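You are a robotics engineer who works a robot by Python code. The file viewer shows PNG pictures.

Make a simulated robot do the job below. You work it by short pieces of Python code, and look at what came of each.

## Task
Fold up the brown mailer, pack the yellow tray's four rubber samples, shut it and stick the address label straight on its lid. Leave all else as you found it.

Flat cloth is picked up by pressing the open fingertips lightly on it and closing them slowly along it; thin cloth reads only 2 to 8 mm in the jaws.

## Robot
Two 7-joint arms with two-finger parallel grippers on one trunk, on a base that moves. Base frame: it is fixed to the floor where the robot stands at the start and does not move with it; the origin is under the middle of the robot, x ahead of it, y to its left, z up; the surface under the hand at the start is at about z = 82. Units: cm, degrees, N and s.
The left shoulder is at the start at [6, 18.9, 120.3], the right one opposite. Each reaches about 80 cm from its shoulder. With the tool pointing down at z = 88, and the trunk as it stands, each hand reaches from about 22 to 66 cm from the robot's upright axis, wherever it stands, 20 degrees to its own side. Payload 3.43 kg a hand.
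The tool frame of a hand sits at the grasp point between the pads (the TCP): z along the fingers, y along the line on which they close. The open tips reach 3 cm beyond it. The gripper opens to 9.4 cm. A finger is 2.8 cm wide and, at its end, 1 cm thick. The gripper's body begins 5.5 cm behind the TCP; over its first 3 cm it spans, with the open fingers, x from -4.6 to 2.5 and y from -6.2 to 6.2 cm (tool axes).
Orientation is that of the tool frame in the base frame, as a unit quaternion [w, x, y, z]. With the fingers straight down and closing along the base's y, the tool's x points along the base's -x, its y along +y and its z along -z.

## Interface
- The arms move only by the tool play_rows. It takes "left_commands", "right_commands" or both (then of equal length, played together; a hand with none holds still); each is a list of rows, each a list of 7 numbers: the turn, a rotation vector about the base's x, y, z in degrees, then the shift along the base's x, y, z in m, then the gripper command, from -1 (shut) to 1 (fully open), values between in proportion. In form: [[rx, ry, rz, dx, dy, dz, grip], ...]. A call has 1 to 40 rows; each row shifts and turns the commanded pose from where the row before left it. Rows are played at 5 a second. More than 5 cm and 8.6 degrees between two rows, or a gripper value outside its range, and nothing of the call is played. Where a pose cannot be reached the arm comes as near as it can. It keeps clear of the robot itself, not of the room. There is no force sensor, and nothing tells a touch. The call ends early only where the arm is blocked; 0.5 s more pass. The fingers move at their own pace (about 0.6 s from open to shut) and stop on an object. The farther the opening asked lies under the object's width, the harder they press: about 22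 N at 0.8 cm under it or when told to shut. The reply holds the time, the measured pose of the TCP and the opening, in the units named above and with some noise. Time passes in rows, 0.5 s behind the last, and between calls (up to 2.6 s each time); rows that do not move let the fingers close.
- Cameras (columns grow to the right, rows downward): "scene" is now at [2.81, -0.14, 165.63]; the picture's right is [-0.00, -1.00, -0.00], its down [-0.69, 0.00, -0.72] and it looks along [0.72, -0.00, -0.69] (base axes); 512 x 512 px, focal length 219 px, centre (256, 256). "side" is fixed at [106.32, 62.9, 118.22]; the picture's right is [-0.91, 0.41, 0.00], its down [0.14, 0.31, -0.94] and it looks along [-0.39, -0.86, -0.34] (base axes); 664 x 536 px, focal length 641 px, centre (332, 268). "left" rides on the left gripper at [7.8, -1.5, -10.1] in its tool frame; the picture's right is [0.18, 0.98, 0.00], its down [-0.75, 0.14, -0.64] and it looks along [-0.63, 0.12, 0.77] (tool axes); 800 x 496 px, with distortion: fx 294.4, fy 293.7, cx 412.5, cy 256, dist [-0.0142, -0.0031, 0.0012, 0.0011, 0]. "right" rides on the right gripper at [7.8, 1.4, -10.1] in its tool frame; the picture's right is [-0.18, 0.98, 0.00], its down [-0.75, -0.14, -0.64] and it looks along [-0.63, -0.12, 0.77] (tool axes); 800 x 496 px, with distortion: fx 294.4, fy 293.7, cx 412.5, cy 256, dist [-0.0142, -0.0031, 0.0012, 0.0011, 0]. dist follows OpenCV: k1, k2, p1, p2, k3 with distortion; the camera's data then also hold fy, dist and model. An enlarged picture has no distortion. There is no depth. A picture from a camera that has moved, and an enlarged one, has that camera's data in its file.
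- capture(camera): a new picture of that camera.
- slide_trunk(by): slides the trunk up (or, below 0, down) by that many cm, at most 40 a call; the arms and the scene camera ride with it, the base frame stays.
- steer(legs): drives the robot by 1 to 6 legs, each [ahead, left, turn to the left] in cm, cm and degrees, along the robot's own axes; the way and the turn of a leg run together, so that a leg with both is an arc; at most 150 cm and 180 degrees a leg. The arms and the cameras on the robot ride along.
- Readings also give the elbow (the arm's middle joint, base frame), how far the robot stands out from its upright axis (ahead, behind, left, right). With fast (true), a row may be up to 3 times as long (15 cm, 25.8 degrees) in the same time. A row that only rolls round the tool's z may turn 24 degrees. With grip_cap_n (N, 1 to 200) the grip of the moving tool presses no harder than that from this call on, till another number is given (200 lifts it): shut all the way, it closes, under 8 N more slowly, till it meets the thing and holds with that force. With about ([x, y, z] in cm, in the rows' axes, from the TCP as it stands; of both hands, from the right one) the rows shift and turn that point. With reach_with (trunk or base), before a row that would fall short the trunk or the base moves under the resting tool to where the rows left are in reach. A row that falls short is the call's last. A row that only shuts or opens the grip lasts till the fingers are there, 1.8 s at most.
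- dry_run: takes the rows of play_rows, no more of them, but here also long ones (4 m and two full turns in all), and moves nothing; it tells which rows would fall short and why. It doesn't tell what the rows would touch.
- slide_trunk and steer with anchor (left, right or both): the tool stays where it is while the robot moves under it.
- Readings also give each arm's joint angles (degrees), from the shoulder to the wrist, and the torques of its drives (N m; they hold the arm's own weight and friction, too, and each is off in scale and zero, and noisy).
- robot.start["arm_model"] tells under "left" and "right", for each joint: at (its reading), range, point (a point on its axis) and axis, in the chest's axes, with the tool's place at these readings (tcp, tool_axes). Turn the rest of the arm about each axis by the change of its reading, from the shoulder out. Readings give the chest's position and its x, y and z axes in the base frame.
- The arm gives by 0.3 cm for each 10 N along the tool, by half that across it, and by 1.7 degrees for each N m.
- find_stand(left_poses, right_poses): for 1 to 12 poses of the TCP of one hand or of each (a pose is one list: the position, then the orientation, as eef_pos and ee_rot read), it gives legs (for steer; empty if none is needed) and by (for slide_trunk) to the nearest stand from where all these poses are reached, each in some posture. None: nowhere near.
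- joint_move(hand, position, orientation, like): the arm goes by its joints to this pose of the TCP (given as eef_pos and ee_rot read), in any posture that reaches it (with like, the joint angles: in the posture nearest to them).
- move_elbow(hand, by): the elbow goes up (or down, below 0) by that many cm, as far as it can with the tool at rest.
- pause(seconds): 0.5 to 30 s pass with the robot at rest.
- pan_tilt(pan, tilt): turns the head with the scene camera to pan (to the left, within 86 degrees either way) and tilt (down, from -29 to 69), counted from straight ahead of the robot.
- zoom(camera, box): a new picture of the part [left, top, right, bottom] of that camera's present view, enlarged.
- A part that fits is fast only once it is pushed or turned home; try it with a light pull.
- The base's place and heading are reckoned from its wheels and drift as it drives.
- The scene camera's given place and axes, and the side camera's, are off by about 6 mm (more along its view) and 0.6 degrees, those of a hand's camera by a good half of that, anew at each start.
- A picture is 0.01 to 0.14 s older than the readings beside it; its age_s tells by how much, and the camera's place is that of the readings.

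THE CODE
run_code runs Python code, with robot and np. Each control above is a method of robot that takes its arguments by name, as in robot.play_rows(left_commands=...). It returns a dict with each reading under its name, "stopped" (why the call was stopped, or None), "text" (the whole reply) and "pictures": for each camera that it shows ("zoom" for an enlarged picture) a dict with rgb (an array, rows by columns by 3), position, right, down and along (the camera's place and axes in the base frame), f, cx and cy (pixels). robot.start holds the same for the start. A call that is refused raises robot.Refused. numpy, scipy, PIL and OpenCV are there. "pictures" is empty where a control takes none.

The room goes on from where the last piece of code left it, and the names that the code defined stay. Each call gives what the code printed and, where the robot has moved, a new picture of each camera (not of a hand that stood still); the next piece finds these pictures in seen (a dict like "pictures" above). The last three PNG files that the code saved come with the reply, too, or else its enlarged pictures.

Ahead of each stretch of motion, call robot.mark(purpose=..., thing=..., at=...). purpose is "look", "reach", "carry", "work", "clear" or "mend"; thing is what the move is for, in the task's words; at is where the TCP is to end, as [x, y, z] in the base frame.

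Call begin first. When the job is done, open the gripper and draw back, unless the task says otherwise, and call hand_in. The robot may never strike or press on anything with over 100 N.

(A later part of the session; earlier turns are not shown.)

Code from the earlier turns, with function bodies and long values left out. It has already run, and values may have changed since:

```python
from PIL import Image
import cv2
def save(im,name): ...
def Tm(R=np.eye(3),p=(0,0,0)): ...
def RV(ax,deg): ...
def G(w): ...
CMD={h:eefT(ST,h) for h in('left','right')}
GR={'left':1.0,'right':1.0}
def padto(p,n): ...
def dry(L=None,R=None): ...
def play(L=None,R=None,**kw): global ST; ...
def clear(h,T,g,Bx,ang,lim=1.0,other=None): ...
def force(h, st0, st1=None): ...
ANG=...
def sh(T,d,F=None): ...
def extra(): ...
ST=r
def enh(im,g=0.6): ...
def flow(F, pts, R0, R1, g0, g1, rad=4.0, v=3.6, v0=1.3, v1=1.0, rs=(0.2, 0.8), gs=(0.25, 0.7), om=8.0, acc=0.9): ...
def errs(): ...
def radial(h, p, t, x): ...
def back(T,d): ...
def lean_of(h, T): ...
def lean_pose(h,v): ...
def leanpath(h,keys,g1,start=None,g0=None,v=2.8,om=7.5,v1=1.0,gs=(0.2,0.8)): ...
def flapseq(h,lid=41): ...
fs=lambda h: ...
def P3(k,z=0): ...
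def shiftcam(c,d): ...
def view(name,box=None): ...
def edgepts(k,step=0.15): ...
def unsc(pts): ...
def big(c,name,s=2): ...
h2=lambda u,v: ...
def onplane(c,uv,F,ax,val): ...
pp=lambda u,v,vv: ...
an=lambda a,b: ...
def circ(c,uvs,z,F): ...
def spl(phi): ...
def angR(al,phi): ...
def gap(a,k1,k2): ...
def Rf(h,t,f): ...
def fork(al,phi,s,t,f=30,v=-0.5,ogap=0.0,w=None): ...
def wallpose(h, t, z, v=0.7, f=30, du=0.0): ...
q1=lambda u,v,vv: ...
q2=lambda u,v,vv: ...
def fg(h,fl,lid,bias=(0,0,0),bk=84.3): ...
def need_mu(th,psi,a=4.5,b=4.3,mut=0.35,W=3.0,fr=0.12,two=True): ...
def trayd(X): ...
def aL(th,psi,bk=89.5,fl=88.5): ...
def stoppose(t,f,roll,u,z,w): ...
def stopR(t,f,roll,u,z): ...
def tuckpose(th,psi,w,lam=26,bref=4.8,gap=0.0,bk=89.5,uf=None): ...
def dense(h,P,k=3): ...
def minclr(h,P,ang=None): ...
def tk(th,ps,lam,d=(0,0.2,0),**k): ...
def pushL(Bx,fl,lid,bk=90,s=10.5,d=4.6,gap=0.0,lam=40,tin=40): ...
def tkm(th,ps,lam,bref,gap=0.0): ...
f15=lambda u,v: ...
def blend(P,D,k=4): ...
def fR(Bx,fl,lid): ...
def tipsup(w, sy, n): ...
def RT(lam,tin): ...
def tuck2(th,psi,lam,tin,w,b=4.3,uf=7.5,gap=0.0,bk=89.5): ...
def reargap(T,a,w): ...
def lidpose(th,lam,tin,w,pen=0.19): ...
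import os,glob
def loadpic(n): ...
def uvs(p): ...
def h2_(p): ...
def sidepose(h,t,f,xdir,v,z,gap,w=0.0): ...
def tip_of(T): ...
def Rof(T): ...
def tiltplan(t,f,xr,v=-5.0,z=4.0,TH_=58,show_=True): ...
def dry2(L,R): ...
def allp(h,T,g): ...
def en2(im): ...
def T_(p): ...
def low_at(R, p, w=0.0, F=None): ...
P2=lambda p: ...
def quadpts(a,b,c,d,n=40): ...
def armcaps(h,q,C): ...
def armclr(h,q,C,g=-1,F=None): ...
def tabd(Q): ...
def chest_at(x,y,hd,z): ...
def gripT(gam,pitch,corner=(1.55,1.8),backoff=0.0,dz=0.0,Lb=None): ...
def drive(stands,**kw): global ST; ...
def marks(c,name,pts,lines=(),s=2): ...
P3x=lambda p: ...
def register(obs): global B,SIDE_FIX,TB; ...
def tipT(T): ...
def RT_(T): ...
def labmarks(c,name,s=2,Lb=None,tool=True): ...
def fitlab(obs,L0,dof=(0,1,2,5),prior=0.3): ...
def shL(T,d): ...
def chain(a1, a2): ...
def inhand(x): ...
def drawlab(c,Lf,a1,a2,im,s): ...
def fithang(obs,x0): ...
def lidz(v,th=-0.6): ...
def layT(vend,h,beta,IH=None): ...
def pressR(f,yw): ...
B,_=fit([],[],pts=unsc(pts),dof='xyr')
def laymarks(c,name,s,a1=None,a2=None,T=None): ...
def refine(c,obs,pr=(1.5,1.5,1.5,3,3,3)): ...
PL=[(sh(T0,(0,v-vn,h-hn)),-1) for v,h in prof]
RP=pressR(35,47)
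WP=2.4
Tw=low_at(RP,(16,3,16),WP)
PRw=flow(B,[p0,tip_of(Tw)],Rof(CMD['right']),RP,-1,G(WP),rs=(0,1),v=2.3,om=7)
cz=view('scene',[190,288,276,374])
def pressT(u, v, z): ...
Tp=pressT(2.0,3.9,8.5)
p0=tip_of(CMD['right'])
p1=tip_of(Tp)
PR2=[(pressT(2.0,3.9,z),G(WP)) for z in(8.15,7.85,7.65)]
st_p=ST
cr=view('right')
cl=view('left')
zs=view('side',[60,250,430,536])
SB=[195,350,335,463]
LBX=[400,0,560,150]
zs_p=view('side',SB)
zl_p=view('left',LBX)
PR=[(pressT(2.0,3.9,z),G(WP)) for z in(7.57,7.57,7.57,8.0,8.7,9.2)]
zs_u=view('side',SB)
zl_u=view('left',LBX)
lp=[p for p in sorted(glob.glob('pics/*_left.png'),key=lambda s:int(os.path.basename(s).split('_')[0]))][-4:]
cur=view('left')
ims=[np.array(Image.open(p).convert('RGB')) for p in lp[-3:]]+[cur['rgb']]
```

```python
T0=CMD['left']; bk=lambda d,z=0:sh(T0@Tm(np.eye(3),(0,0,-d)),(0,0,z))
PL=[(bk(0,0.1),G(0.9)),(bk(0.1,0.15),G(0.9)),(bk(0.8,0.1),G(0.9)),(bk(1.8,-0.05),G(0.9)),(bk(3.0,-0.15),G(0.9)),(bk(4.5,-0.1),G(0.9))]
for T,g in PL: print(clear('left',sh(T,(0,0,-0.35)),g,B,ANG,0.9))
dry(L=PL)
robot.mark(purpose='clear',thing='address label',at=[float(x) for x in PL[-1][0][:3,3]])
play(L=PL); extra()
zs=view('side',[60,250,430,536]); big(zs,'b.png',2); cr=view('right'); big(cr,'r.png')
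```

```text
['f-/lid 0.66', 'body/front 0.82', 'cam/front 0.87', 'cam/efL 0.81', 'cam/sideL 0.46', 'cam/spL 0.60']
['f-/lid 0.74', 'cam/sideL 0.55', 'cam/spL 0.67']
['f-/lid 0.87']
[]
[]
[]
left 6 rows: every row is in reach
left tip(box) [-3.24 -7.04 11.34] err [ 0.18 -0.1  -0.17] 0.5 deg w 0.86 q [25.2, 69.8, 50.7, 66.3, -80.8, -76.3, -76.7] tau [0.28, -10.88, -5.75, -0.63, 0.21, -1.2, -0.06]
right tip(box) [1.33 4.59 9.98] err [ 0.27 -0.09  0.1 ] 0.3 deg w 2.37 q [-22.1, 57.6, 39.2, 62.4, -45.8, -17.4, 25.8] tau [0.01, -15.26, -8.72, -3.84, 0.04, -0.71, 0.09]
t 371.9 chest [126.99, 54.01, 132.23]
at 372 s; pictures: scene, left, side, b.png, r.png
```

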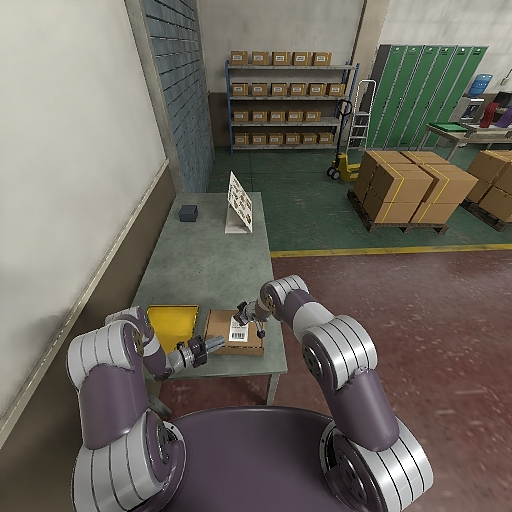

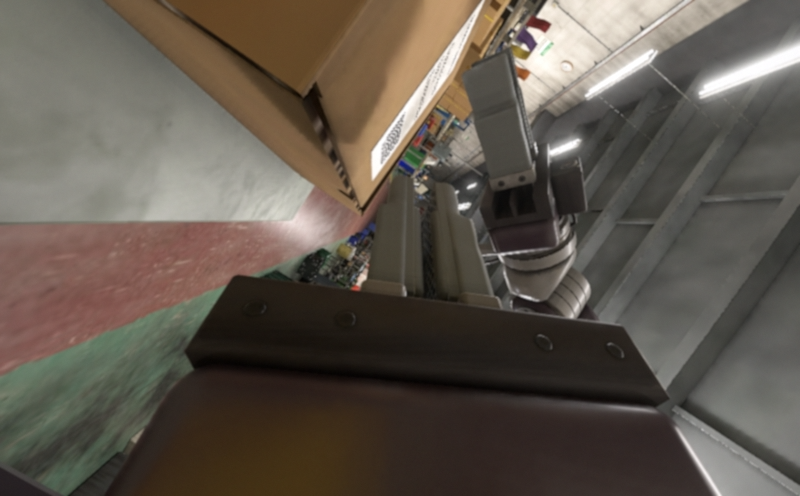

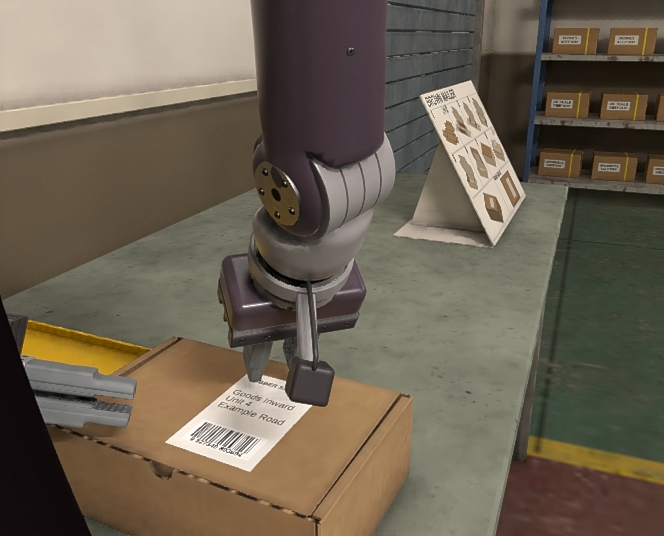

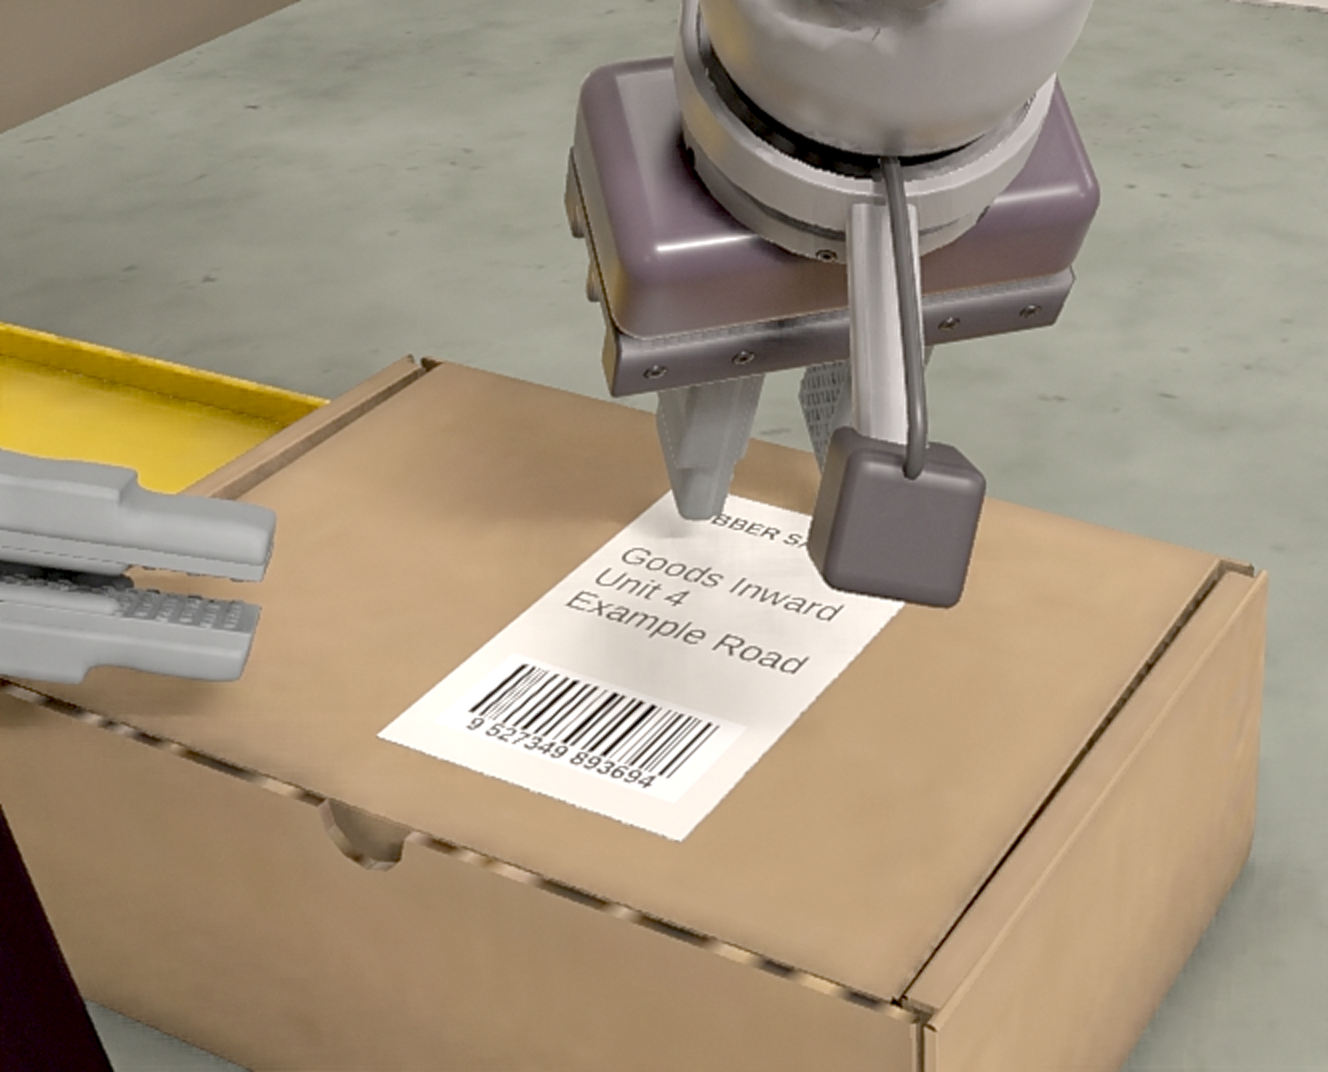

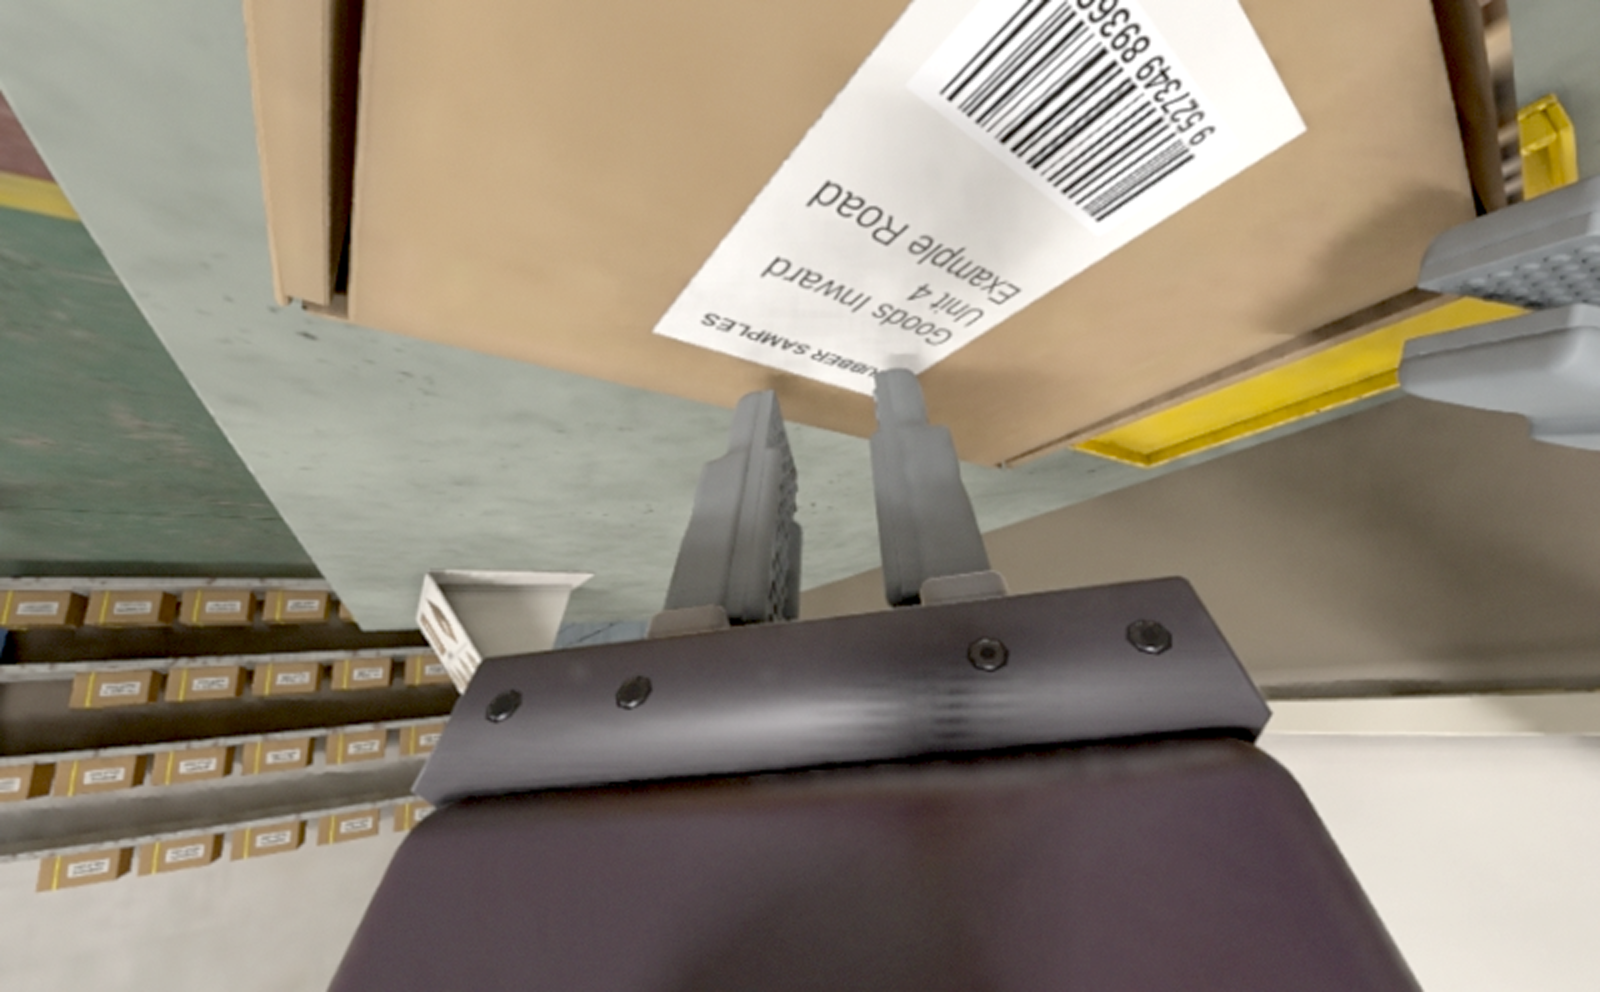

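```python
RP=RV((1,0,0),1.4)@pressR(35,47)
p0=tip_of(CMD['left']); RL=Rof(CMD['left'])
PL=flow(B,[p0,p0+[-5,-3,4],(-15,-10,22)],RL,RV((0,0,1),22)@RL,GR['left'],1,rad=4,gs=(0.5,0.95),rs=(0.3,1),v=3.0)
PR=[(pressT(2.0,v,z),G(WP)) for v,z in((3.0,9.25),(1.4,9.15),(0.2,8.8),(-0.15,8.3))]
PR2=[(pressT(2.0,-0.15,z),G(WP)) for z in(7.9,7.6,7.45,7.45,7.45)]
for (a,ga),(b,gb) in zip(padto(PR+PR2,len(PL)),padto(PL,9)): print(clear('right',a,ga,B,ANG,-1,other=(b,gb)),np.round(minclr('left',[(b,gb)]),1),end=' ')
dry2(PL,PR+PR2)
robot.mark(purpose='work',thing='address label (press it onto the lid)',at=[float(x) for x in PR2[-1][0][:3,3]])
st_p=ST
play(L=PL,R=PR+PR2); extra(); errs(); print('F',force('right',st_p))
cr=view('right'); big(cr,'r.png')
```

```text
[] [2.9] [] [3.5] [] [3.5] [] [3.5] [] [3.5] [] [3.5] [] [3.5] [] [3.5] [] [3.5] every row is in reach
left tip(box) [-15.33 -10.16  21.95] err [ 0.32 -0.19 -0.06] 0.4 deg w 9.38 q [48.2, 43.5, 58.3, 89.6, -81.0, -76.7, -81.3] tau [0.42, -9.18, -6.62, -0.31, 0.12, -1.17, -0.05]
right tip(box) [1.39 0.64 8.77] err [ 0.15 -0.1   0.61] 0.3 deg w 2.37 q [-24.9, 51.6, 53.0, 59.8, -29.2, -21.8, 10.7] tau [-0.62, -10.85, -5.72, -2.08, 0.0, -0.01, 0.09]
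t 374.0 chest [127.06, 54.11, 132.21]
left err(box) [-0.34 -0.16 -0.06] rot(box) [-0.03 -0.35 -0.05]
right err(box) [-0.17 -0.07  0.61] rot(box) [ 0.32 -0.08 -0.03]
F [ -2.5    0.92 -10.04]
at 374 s; pictures: scene, right, left, side, r.png
```

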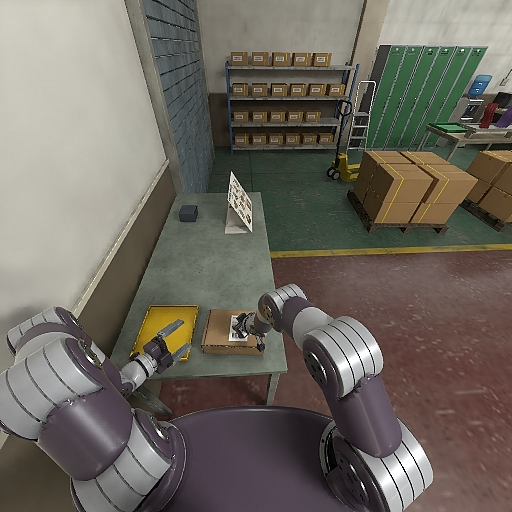

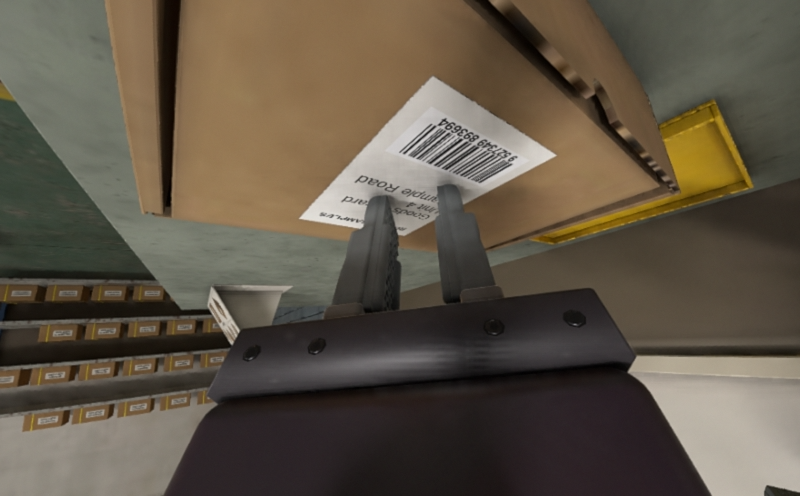

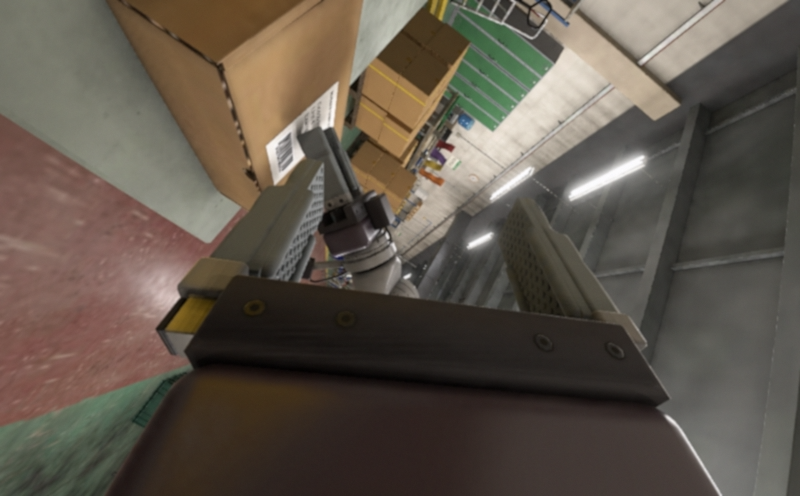

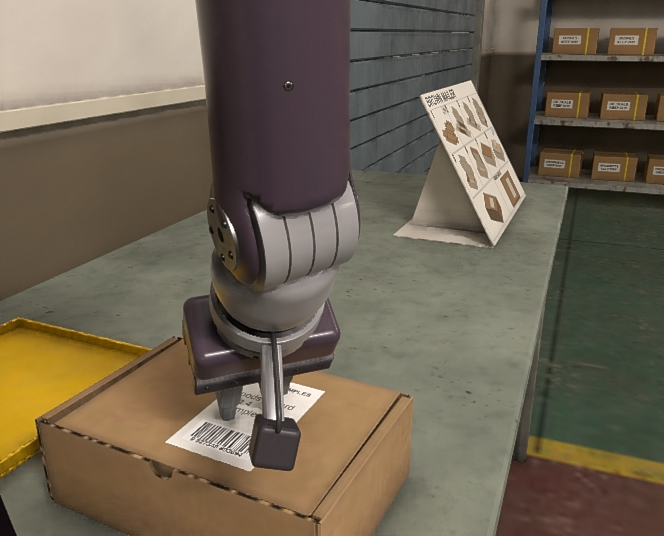

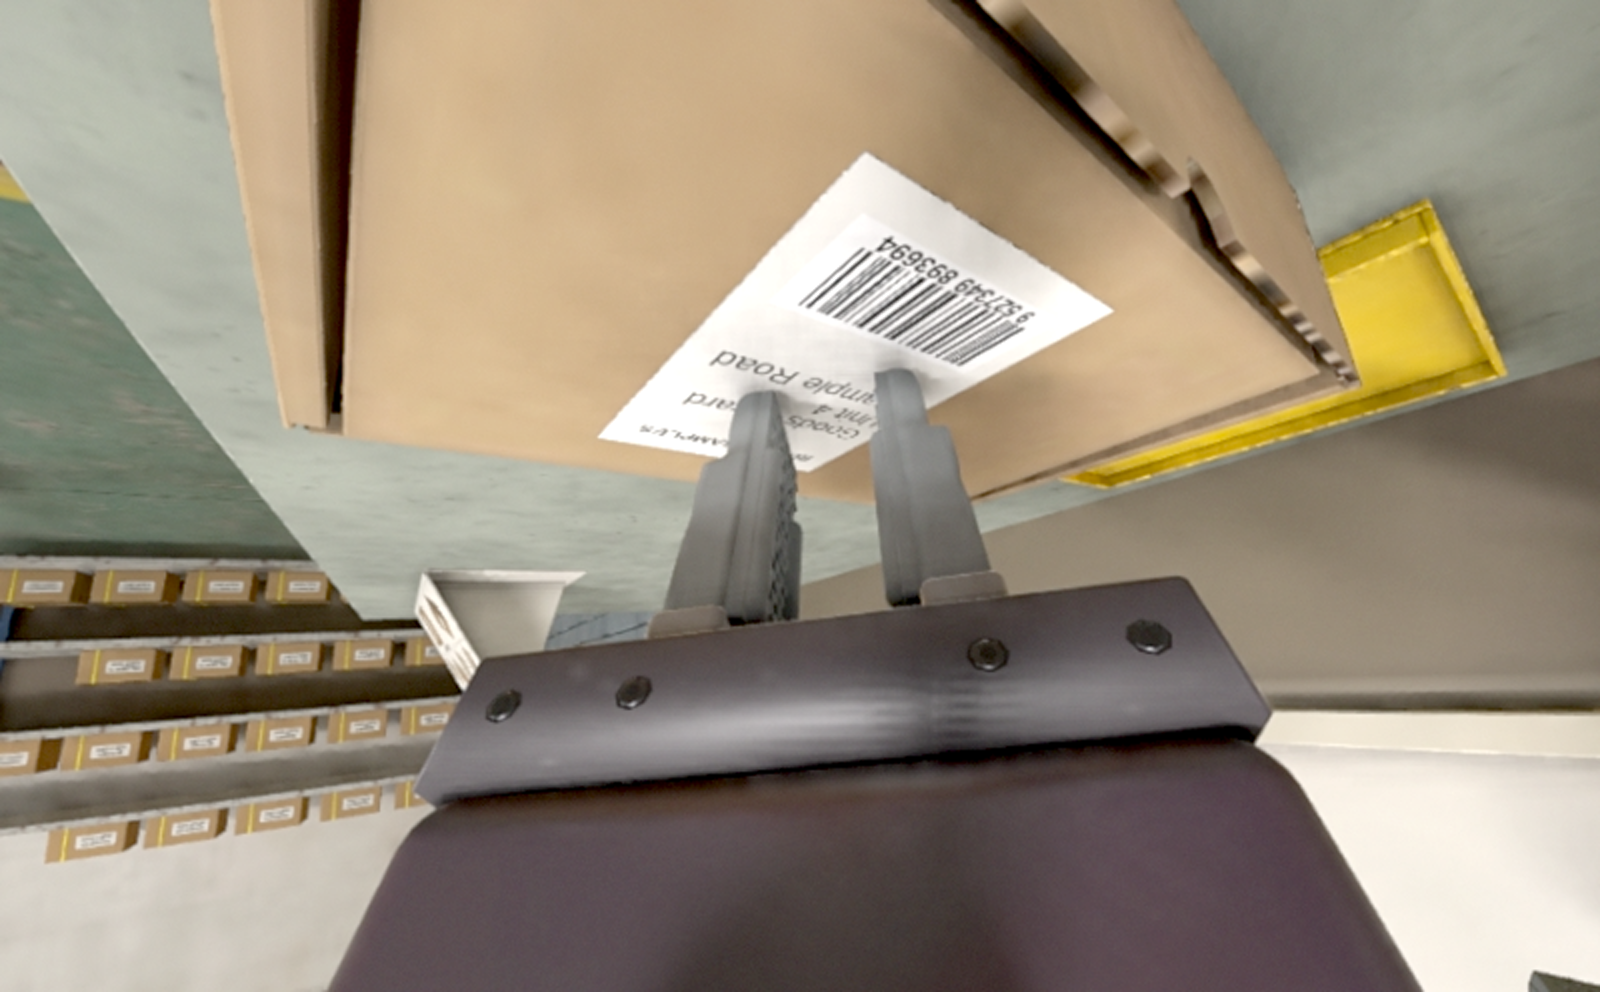

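```python
PR=[(pressT(2.0,v,z),G(WP)) for v,z in((-0.15,7.45),(-0.15,7.9),(-0.3,8.6),(-1.5,9.0),(-3.2,8.9),(-4.05,8.4),(-4.15,7.9),(-4.15,7.55),(-4.15,7.33),(-4.15,7.33),(-4.15,7.33),(-4.15,7.33))]
dry(R=PR)
robot.mark(purpose='work',thing='address label (press it onto the lid)',at=[float(x) for x in PR[-1][0][:3,3]])
play(R=PR); extra(); errs(); print('F',force('right',st_p))
cr=view('right'); big(cr,'r.png')
```

```text
right 12 rows: every row is in reach
left tip(box) [-15.26 -10.14  21.96] err [ 0.27 -0.14 -0.05] 0.3 deg w 9.38 q [48.1, 43.0, 58.3, 90.0, -81.0, -76.7, -81.3] tau [0.7, -10.07, -6.19, 0.52, 0.1, -1.13, -0.08]
right tip(box) [ 1.26 -3.56  8.56] err [ 0.38 -0.08  0.52] 0.3 deg w 2.39 q [-28.0, 44.5, 62.9, 61.1, -20.5, -25.3, 4.7] tau [-0.35, -8.59, -5.16, -1.84, -0.08, 0.17, 0.08]
t 376.4 chest [127.09, 54.19, 132.04]
left err(box) [-0.27 -0.14 -0.05] rot(box) [ 0.06 -0.32  0.01]
right err(box) [-0.29 -0.27  0.52] rot(box) [ 0.32 -0.08 -0.03]
F [ -5.1    4.09 -18.21]
at 376 s; pictures: scene, right, side, r.png
```

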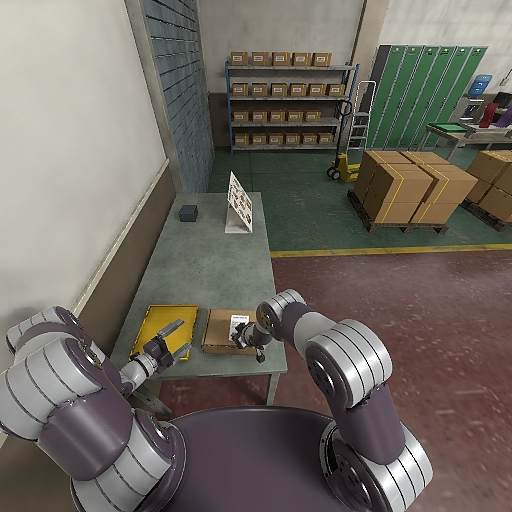

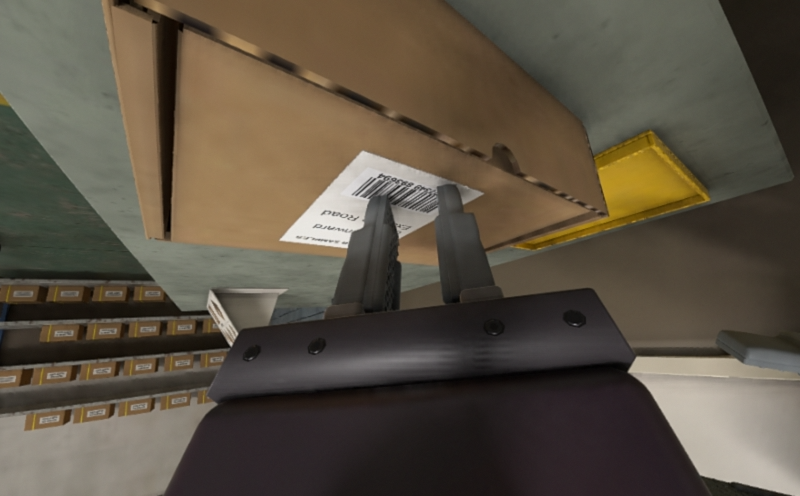

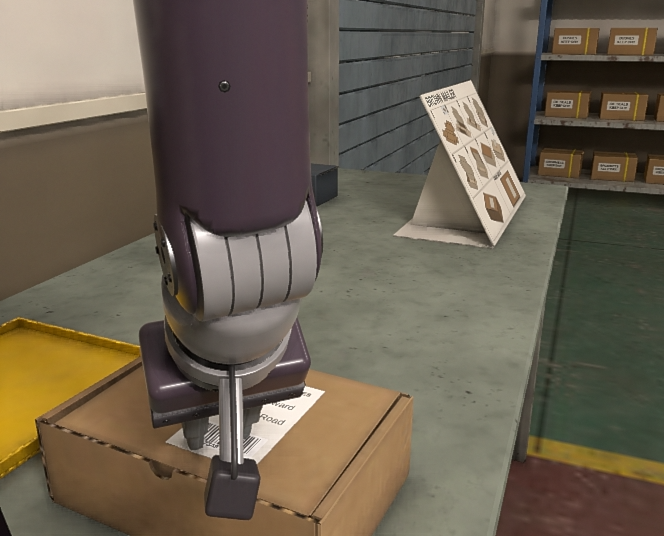

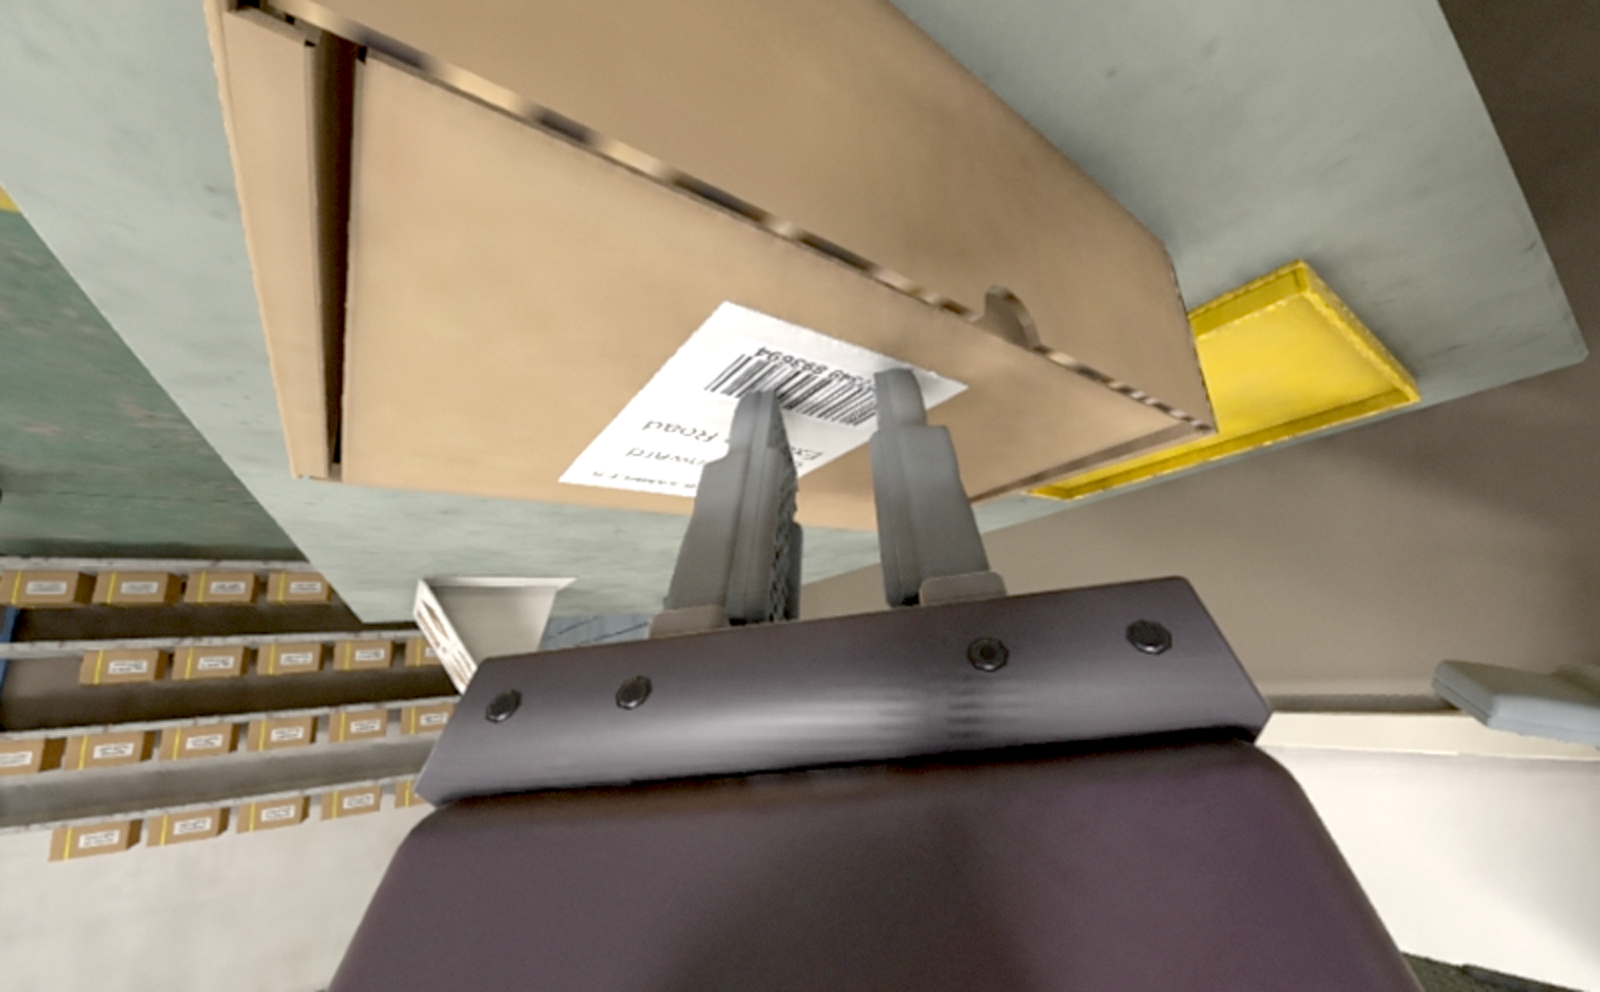

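```python
T0=CMD['right']; p0=tip_of(T0)
PR=[(sh(T0,(0,0,d)),G(WP)) for d in(0.5,1.3)]
PR+=flow(B,[p0+[0,0,1.3],p0+[1.5,-0.5,9],(22,-3,25)],RP,RV((0,0,1),-20)@RP,G(WP),1,rad=6,gs=(0.25,0.8),rs=(0.3,1),v=3.6)
print(np.round(minclr('right',PR),1)); dry(R=PR)
robot.mark(purpose='clear',thing='brown mailer',at=[float(x) for x in PR[-1][0][:3,3]])
play(R=PR); extra()
cz=view('scene',[190,288,276,374]); big(cz,'a.png',3); zs=view('side',[20,270,430,536]); big(zs,'b.png',2)
zl=view('left',[120,0,440,240]); big(zl,'l.png',1.5)
```

```text
[-0.   0.8  2.3  3.5  3.5  3.5  3.5  3.5  3.5  3.5  3.5  3.5  3.5]
right 13 rows: every row is in reach
left tip(box) [-15.18 -10.12  21.96] err [ 0.2  -0.09 -0.05] 0.4 deg w 9.38 q [48.2, 43.0, 58.3, 90.0, -81.0, -76.7, -81.2] tau [0.59, -9.94, -6.27, 0.58, 0.13, -1.15, -0.04]
right tip(box) [21.77 -3.17 25.06] err [ 0.27 -0.08  0.05] 0.2 deg w 9.42 q [1.2, 4.5, 60.4, 101.4, -36.5, -24.4, 12.3] tau [-0.57, -8.6, -8.09, -3.41, 0.08, -0.71, 0.03]
t 379.4 chest [126.9, 54.13, 132.07]
at 379 s; pictures: scene, right, side, a.png, b.png, l.png
```

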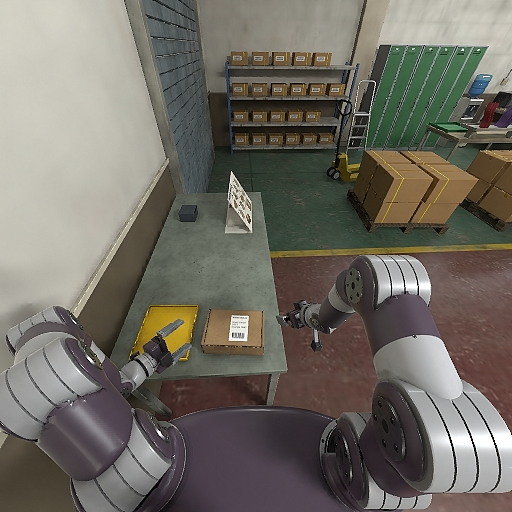

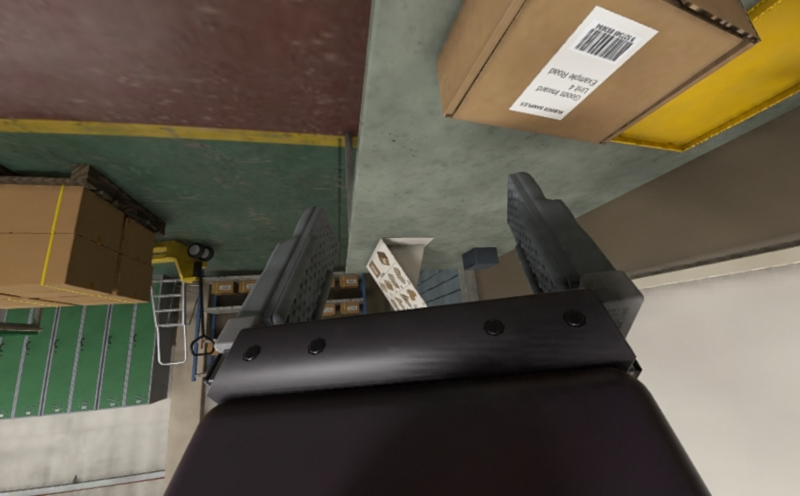

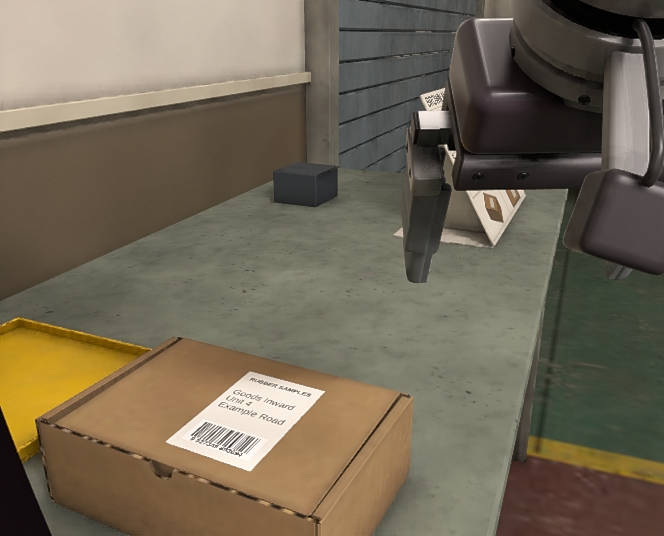

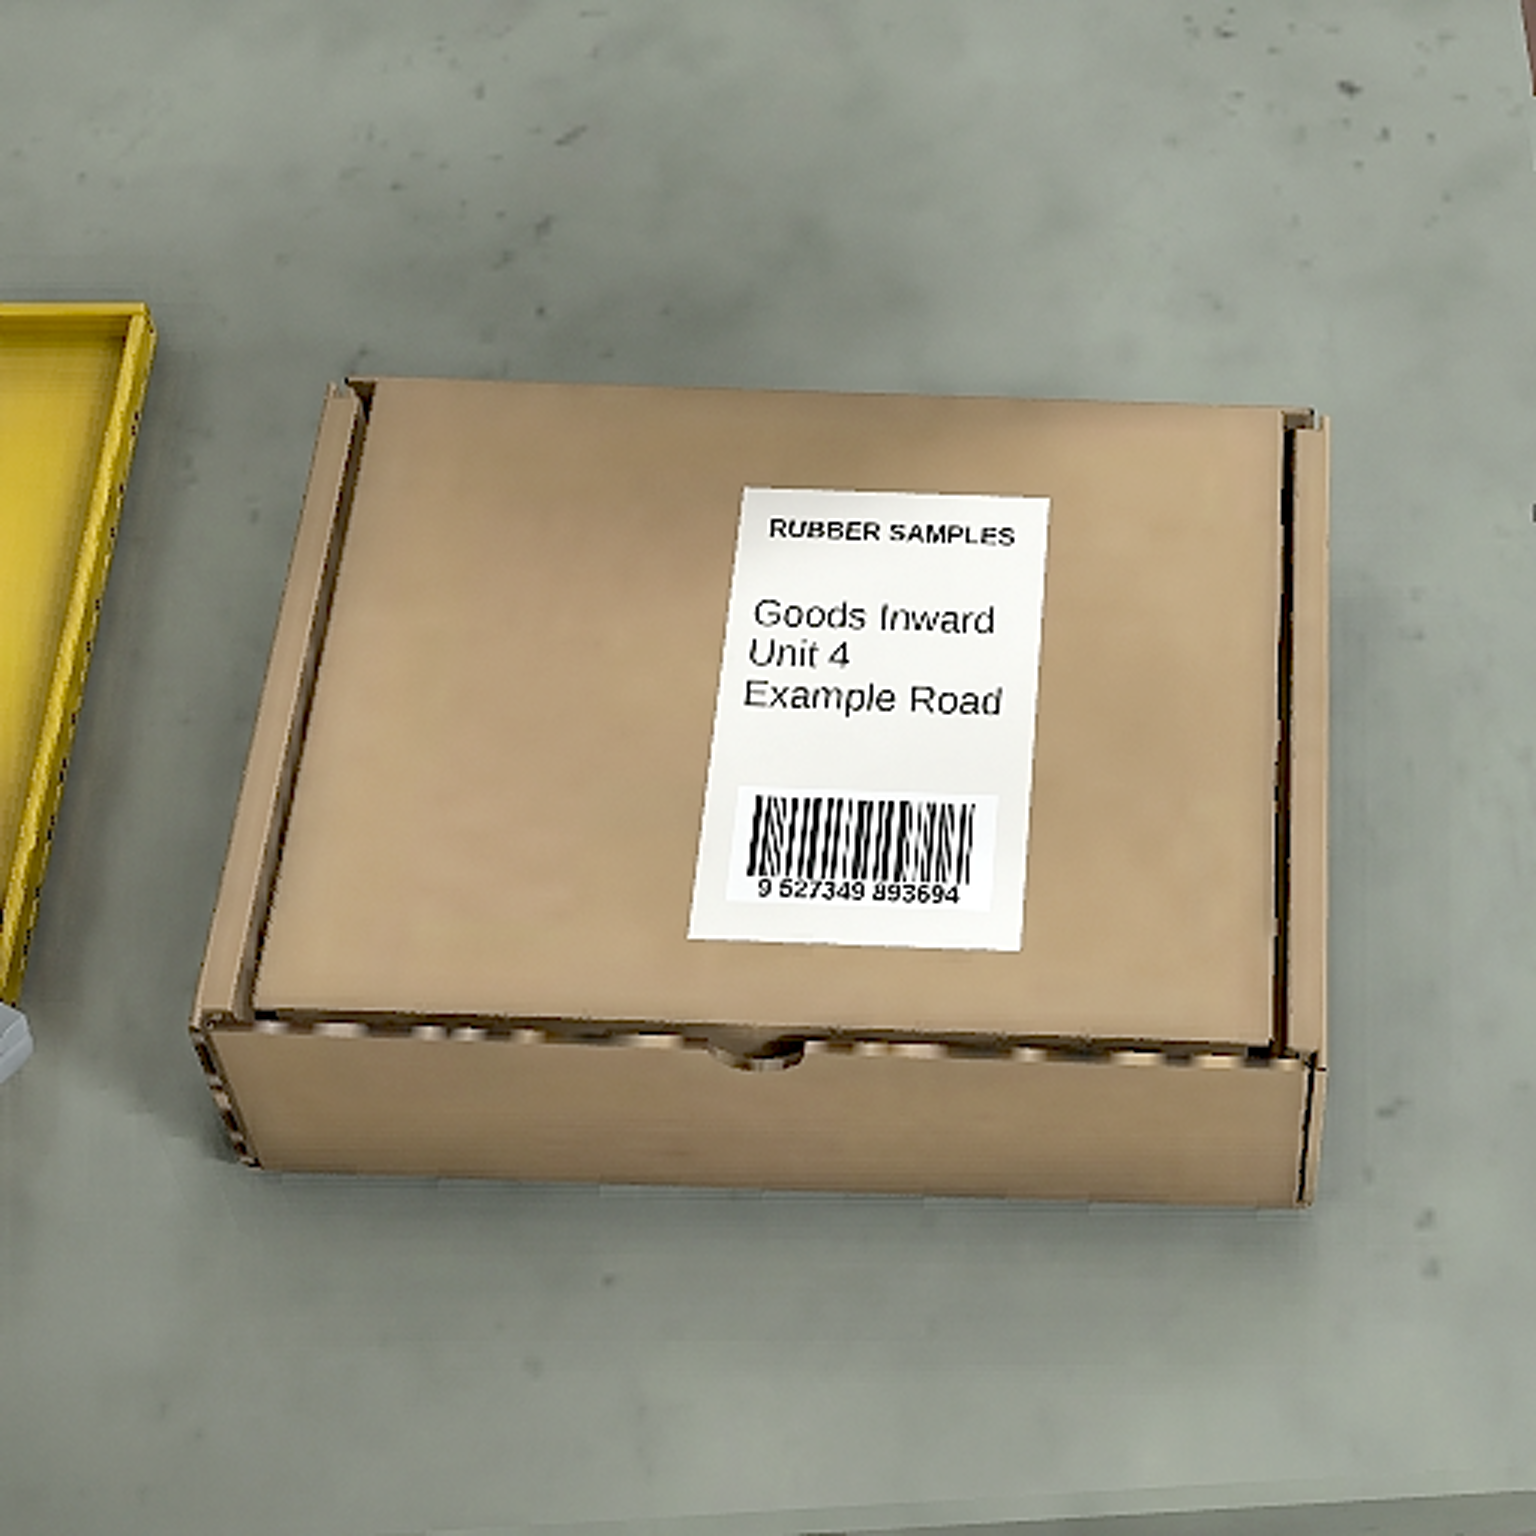

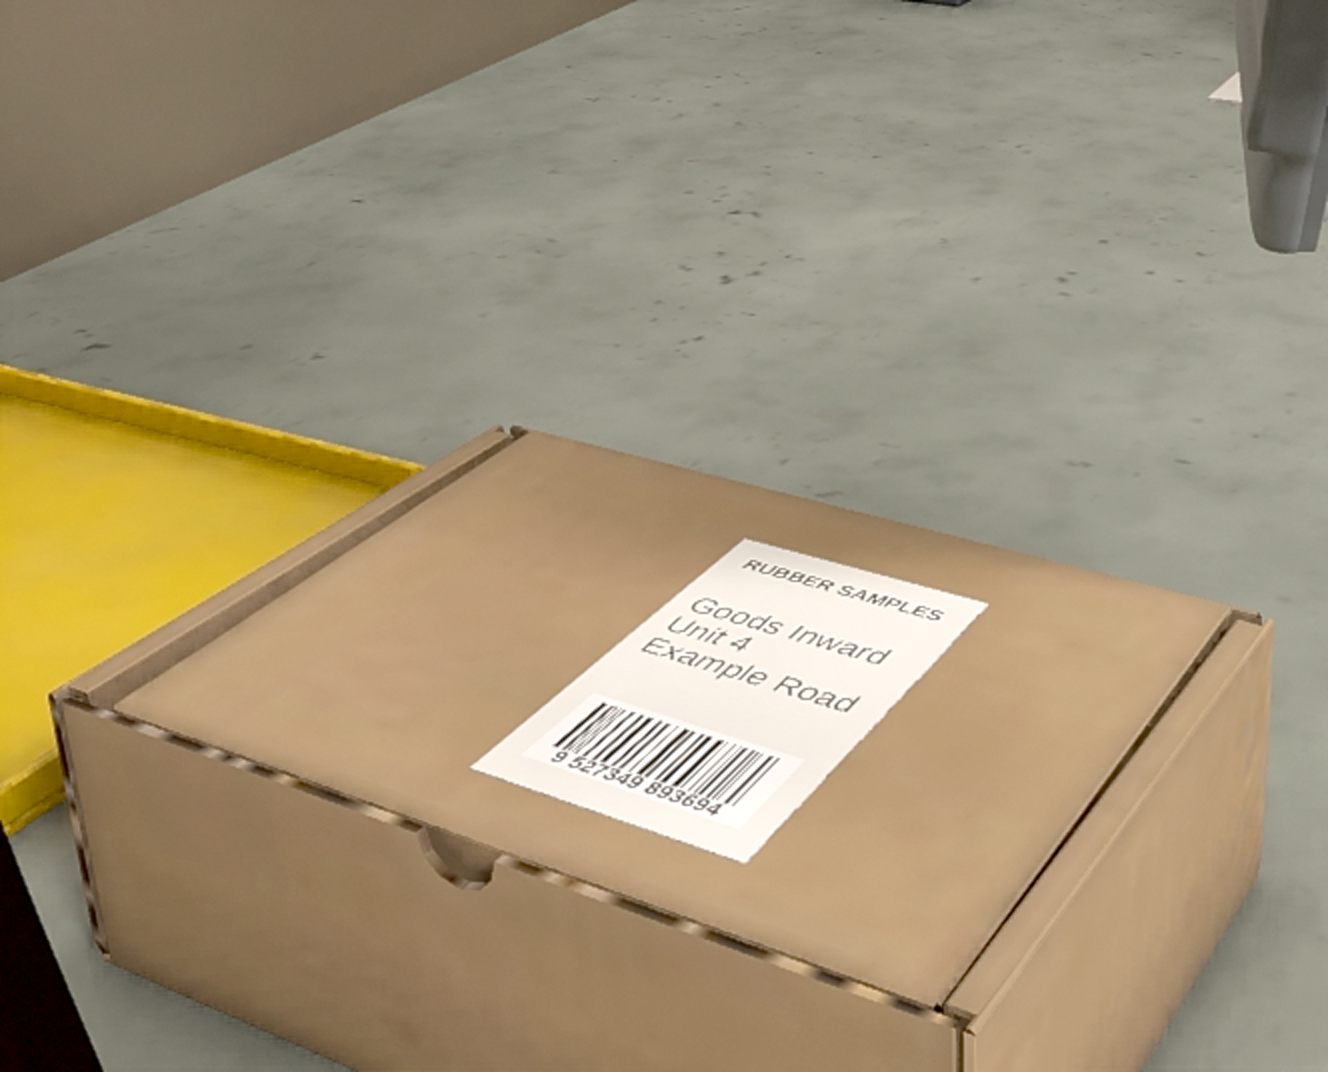

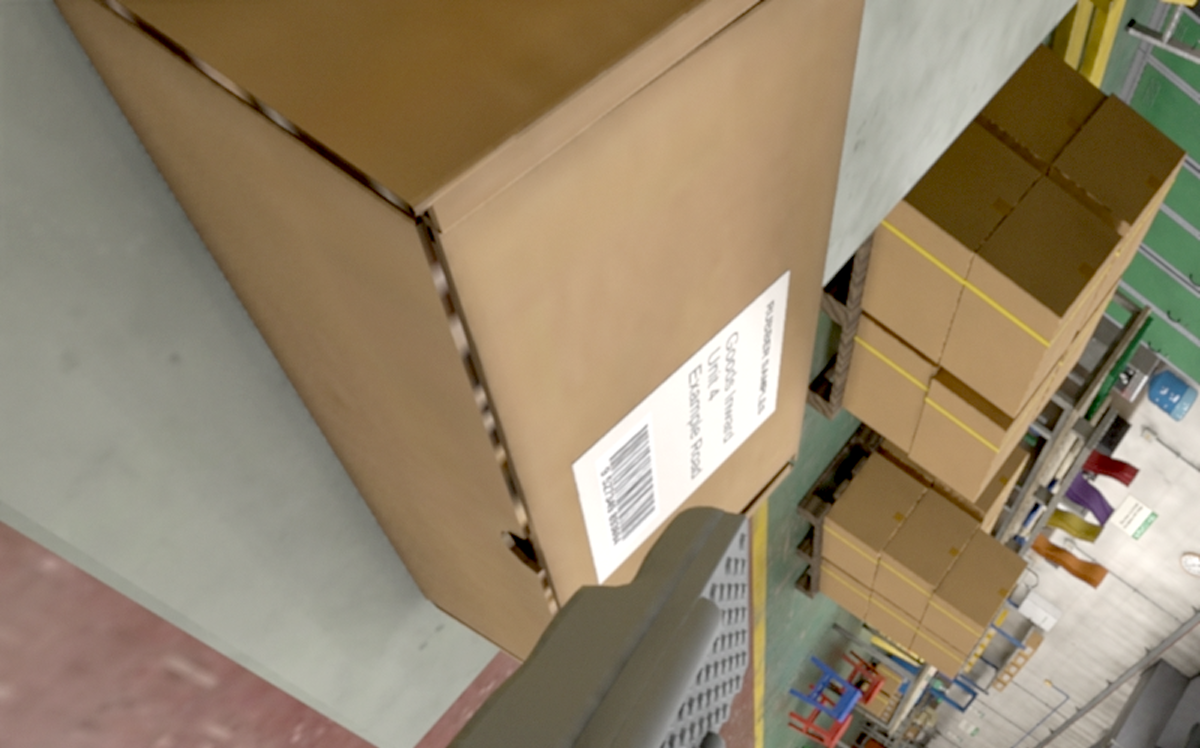

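```python
Hm=cv2.getPerspectiveTransform(np.float32([(373,378),(1283,409),(1272,1046),(253,1010)]),np.float32([(-11.6,8.3),(11.6,8.3),(11.6,-7.85),(-11.6,-7.85)]))
Q=cv2.perspectiveTransform(np.float32([[(744,487),(1051,498),(1021,951),(687,939)]]),Hm)[0]; print(Q.round(2),Q.mean(0))
print('edge angles',[round(float((np.degrees(np.arctan2(*(Q[(i+1)%4]-Q[i])[::-1]))+45)%90-45),2) for i in range(4)])
ST=robot.pause(seconds=5)
zs2=view('side',[20,270,430,536]); full=view('side'); sc=view('scene',[120,160,300,385])
d=np.abs(cv2.GaussianBlur(zs2['rgb'].astype(float),(0,0),1.5)-cv2.GaussianBlur(zs['rgb'].astype(float),(0,0),1.5)); print('change after pause',d.mean().round(2),np.percentile(d,99.9).round(1))
first=np.array(Image.open(sorted(glob.glob('pics/*_side.png'),key=lambda s:int(os.path.basename(s).split('_')[0]))[0]).convert('RGB'))
save(np.hstack([first,full['rgb']]),'a.png'); big(sc,'b.png',2); print(ST['left_gripper_width'],ST['right_gripper_width'])
```

```text
[[-1.84  5.61]
 [ 5.84  5.6 ]
 [ 5.78 -5.87]
 [-1.94 -5.87]] [ 1.96 -0.13]
edge angles [-0.1, -0.33, -0.04, -0.47]
change after pause 0.85 62.7
9.38 9.42
at 384 s; pictures: scene, side, a.png, b.png
```

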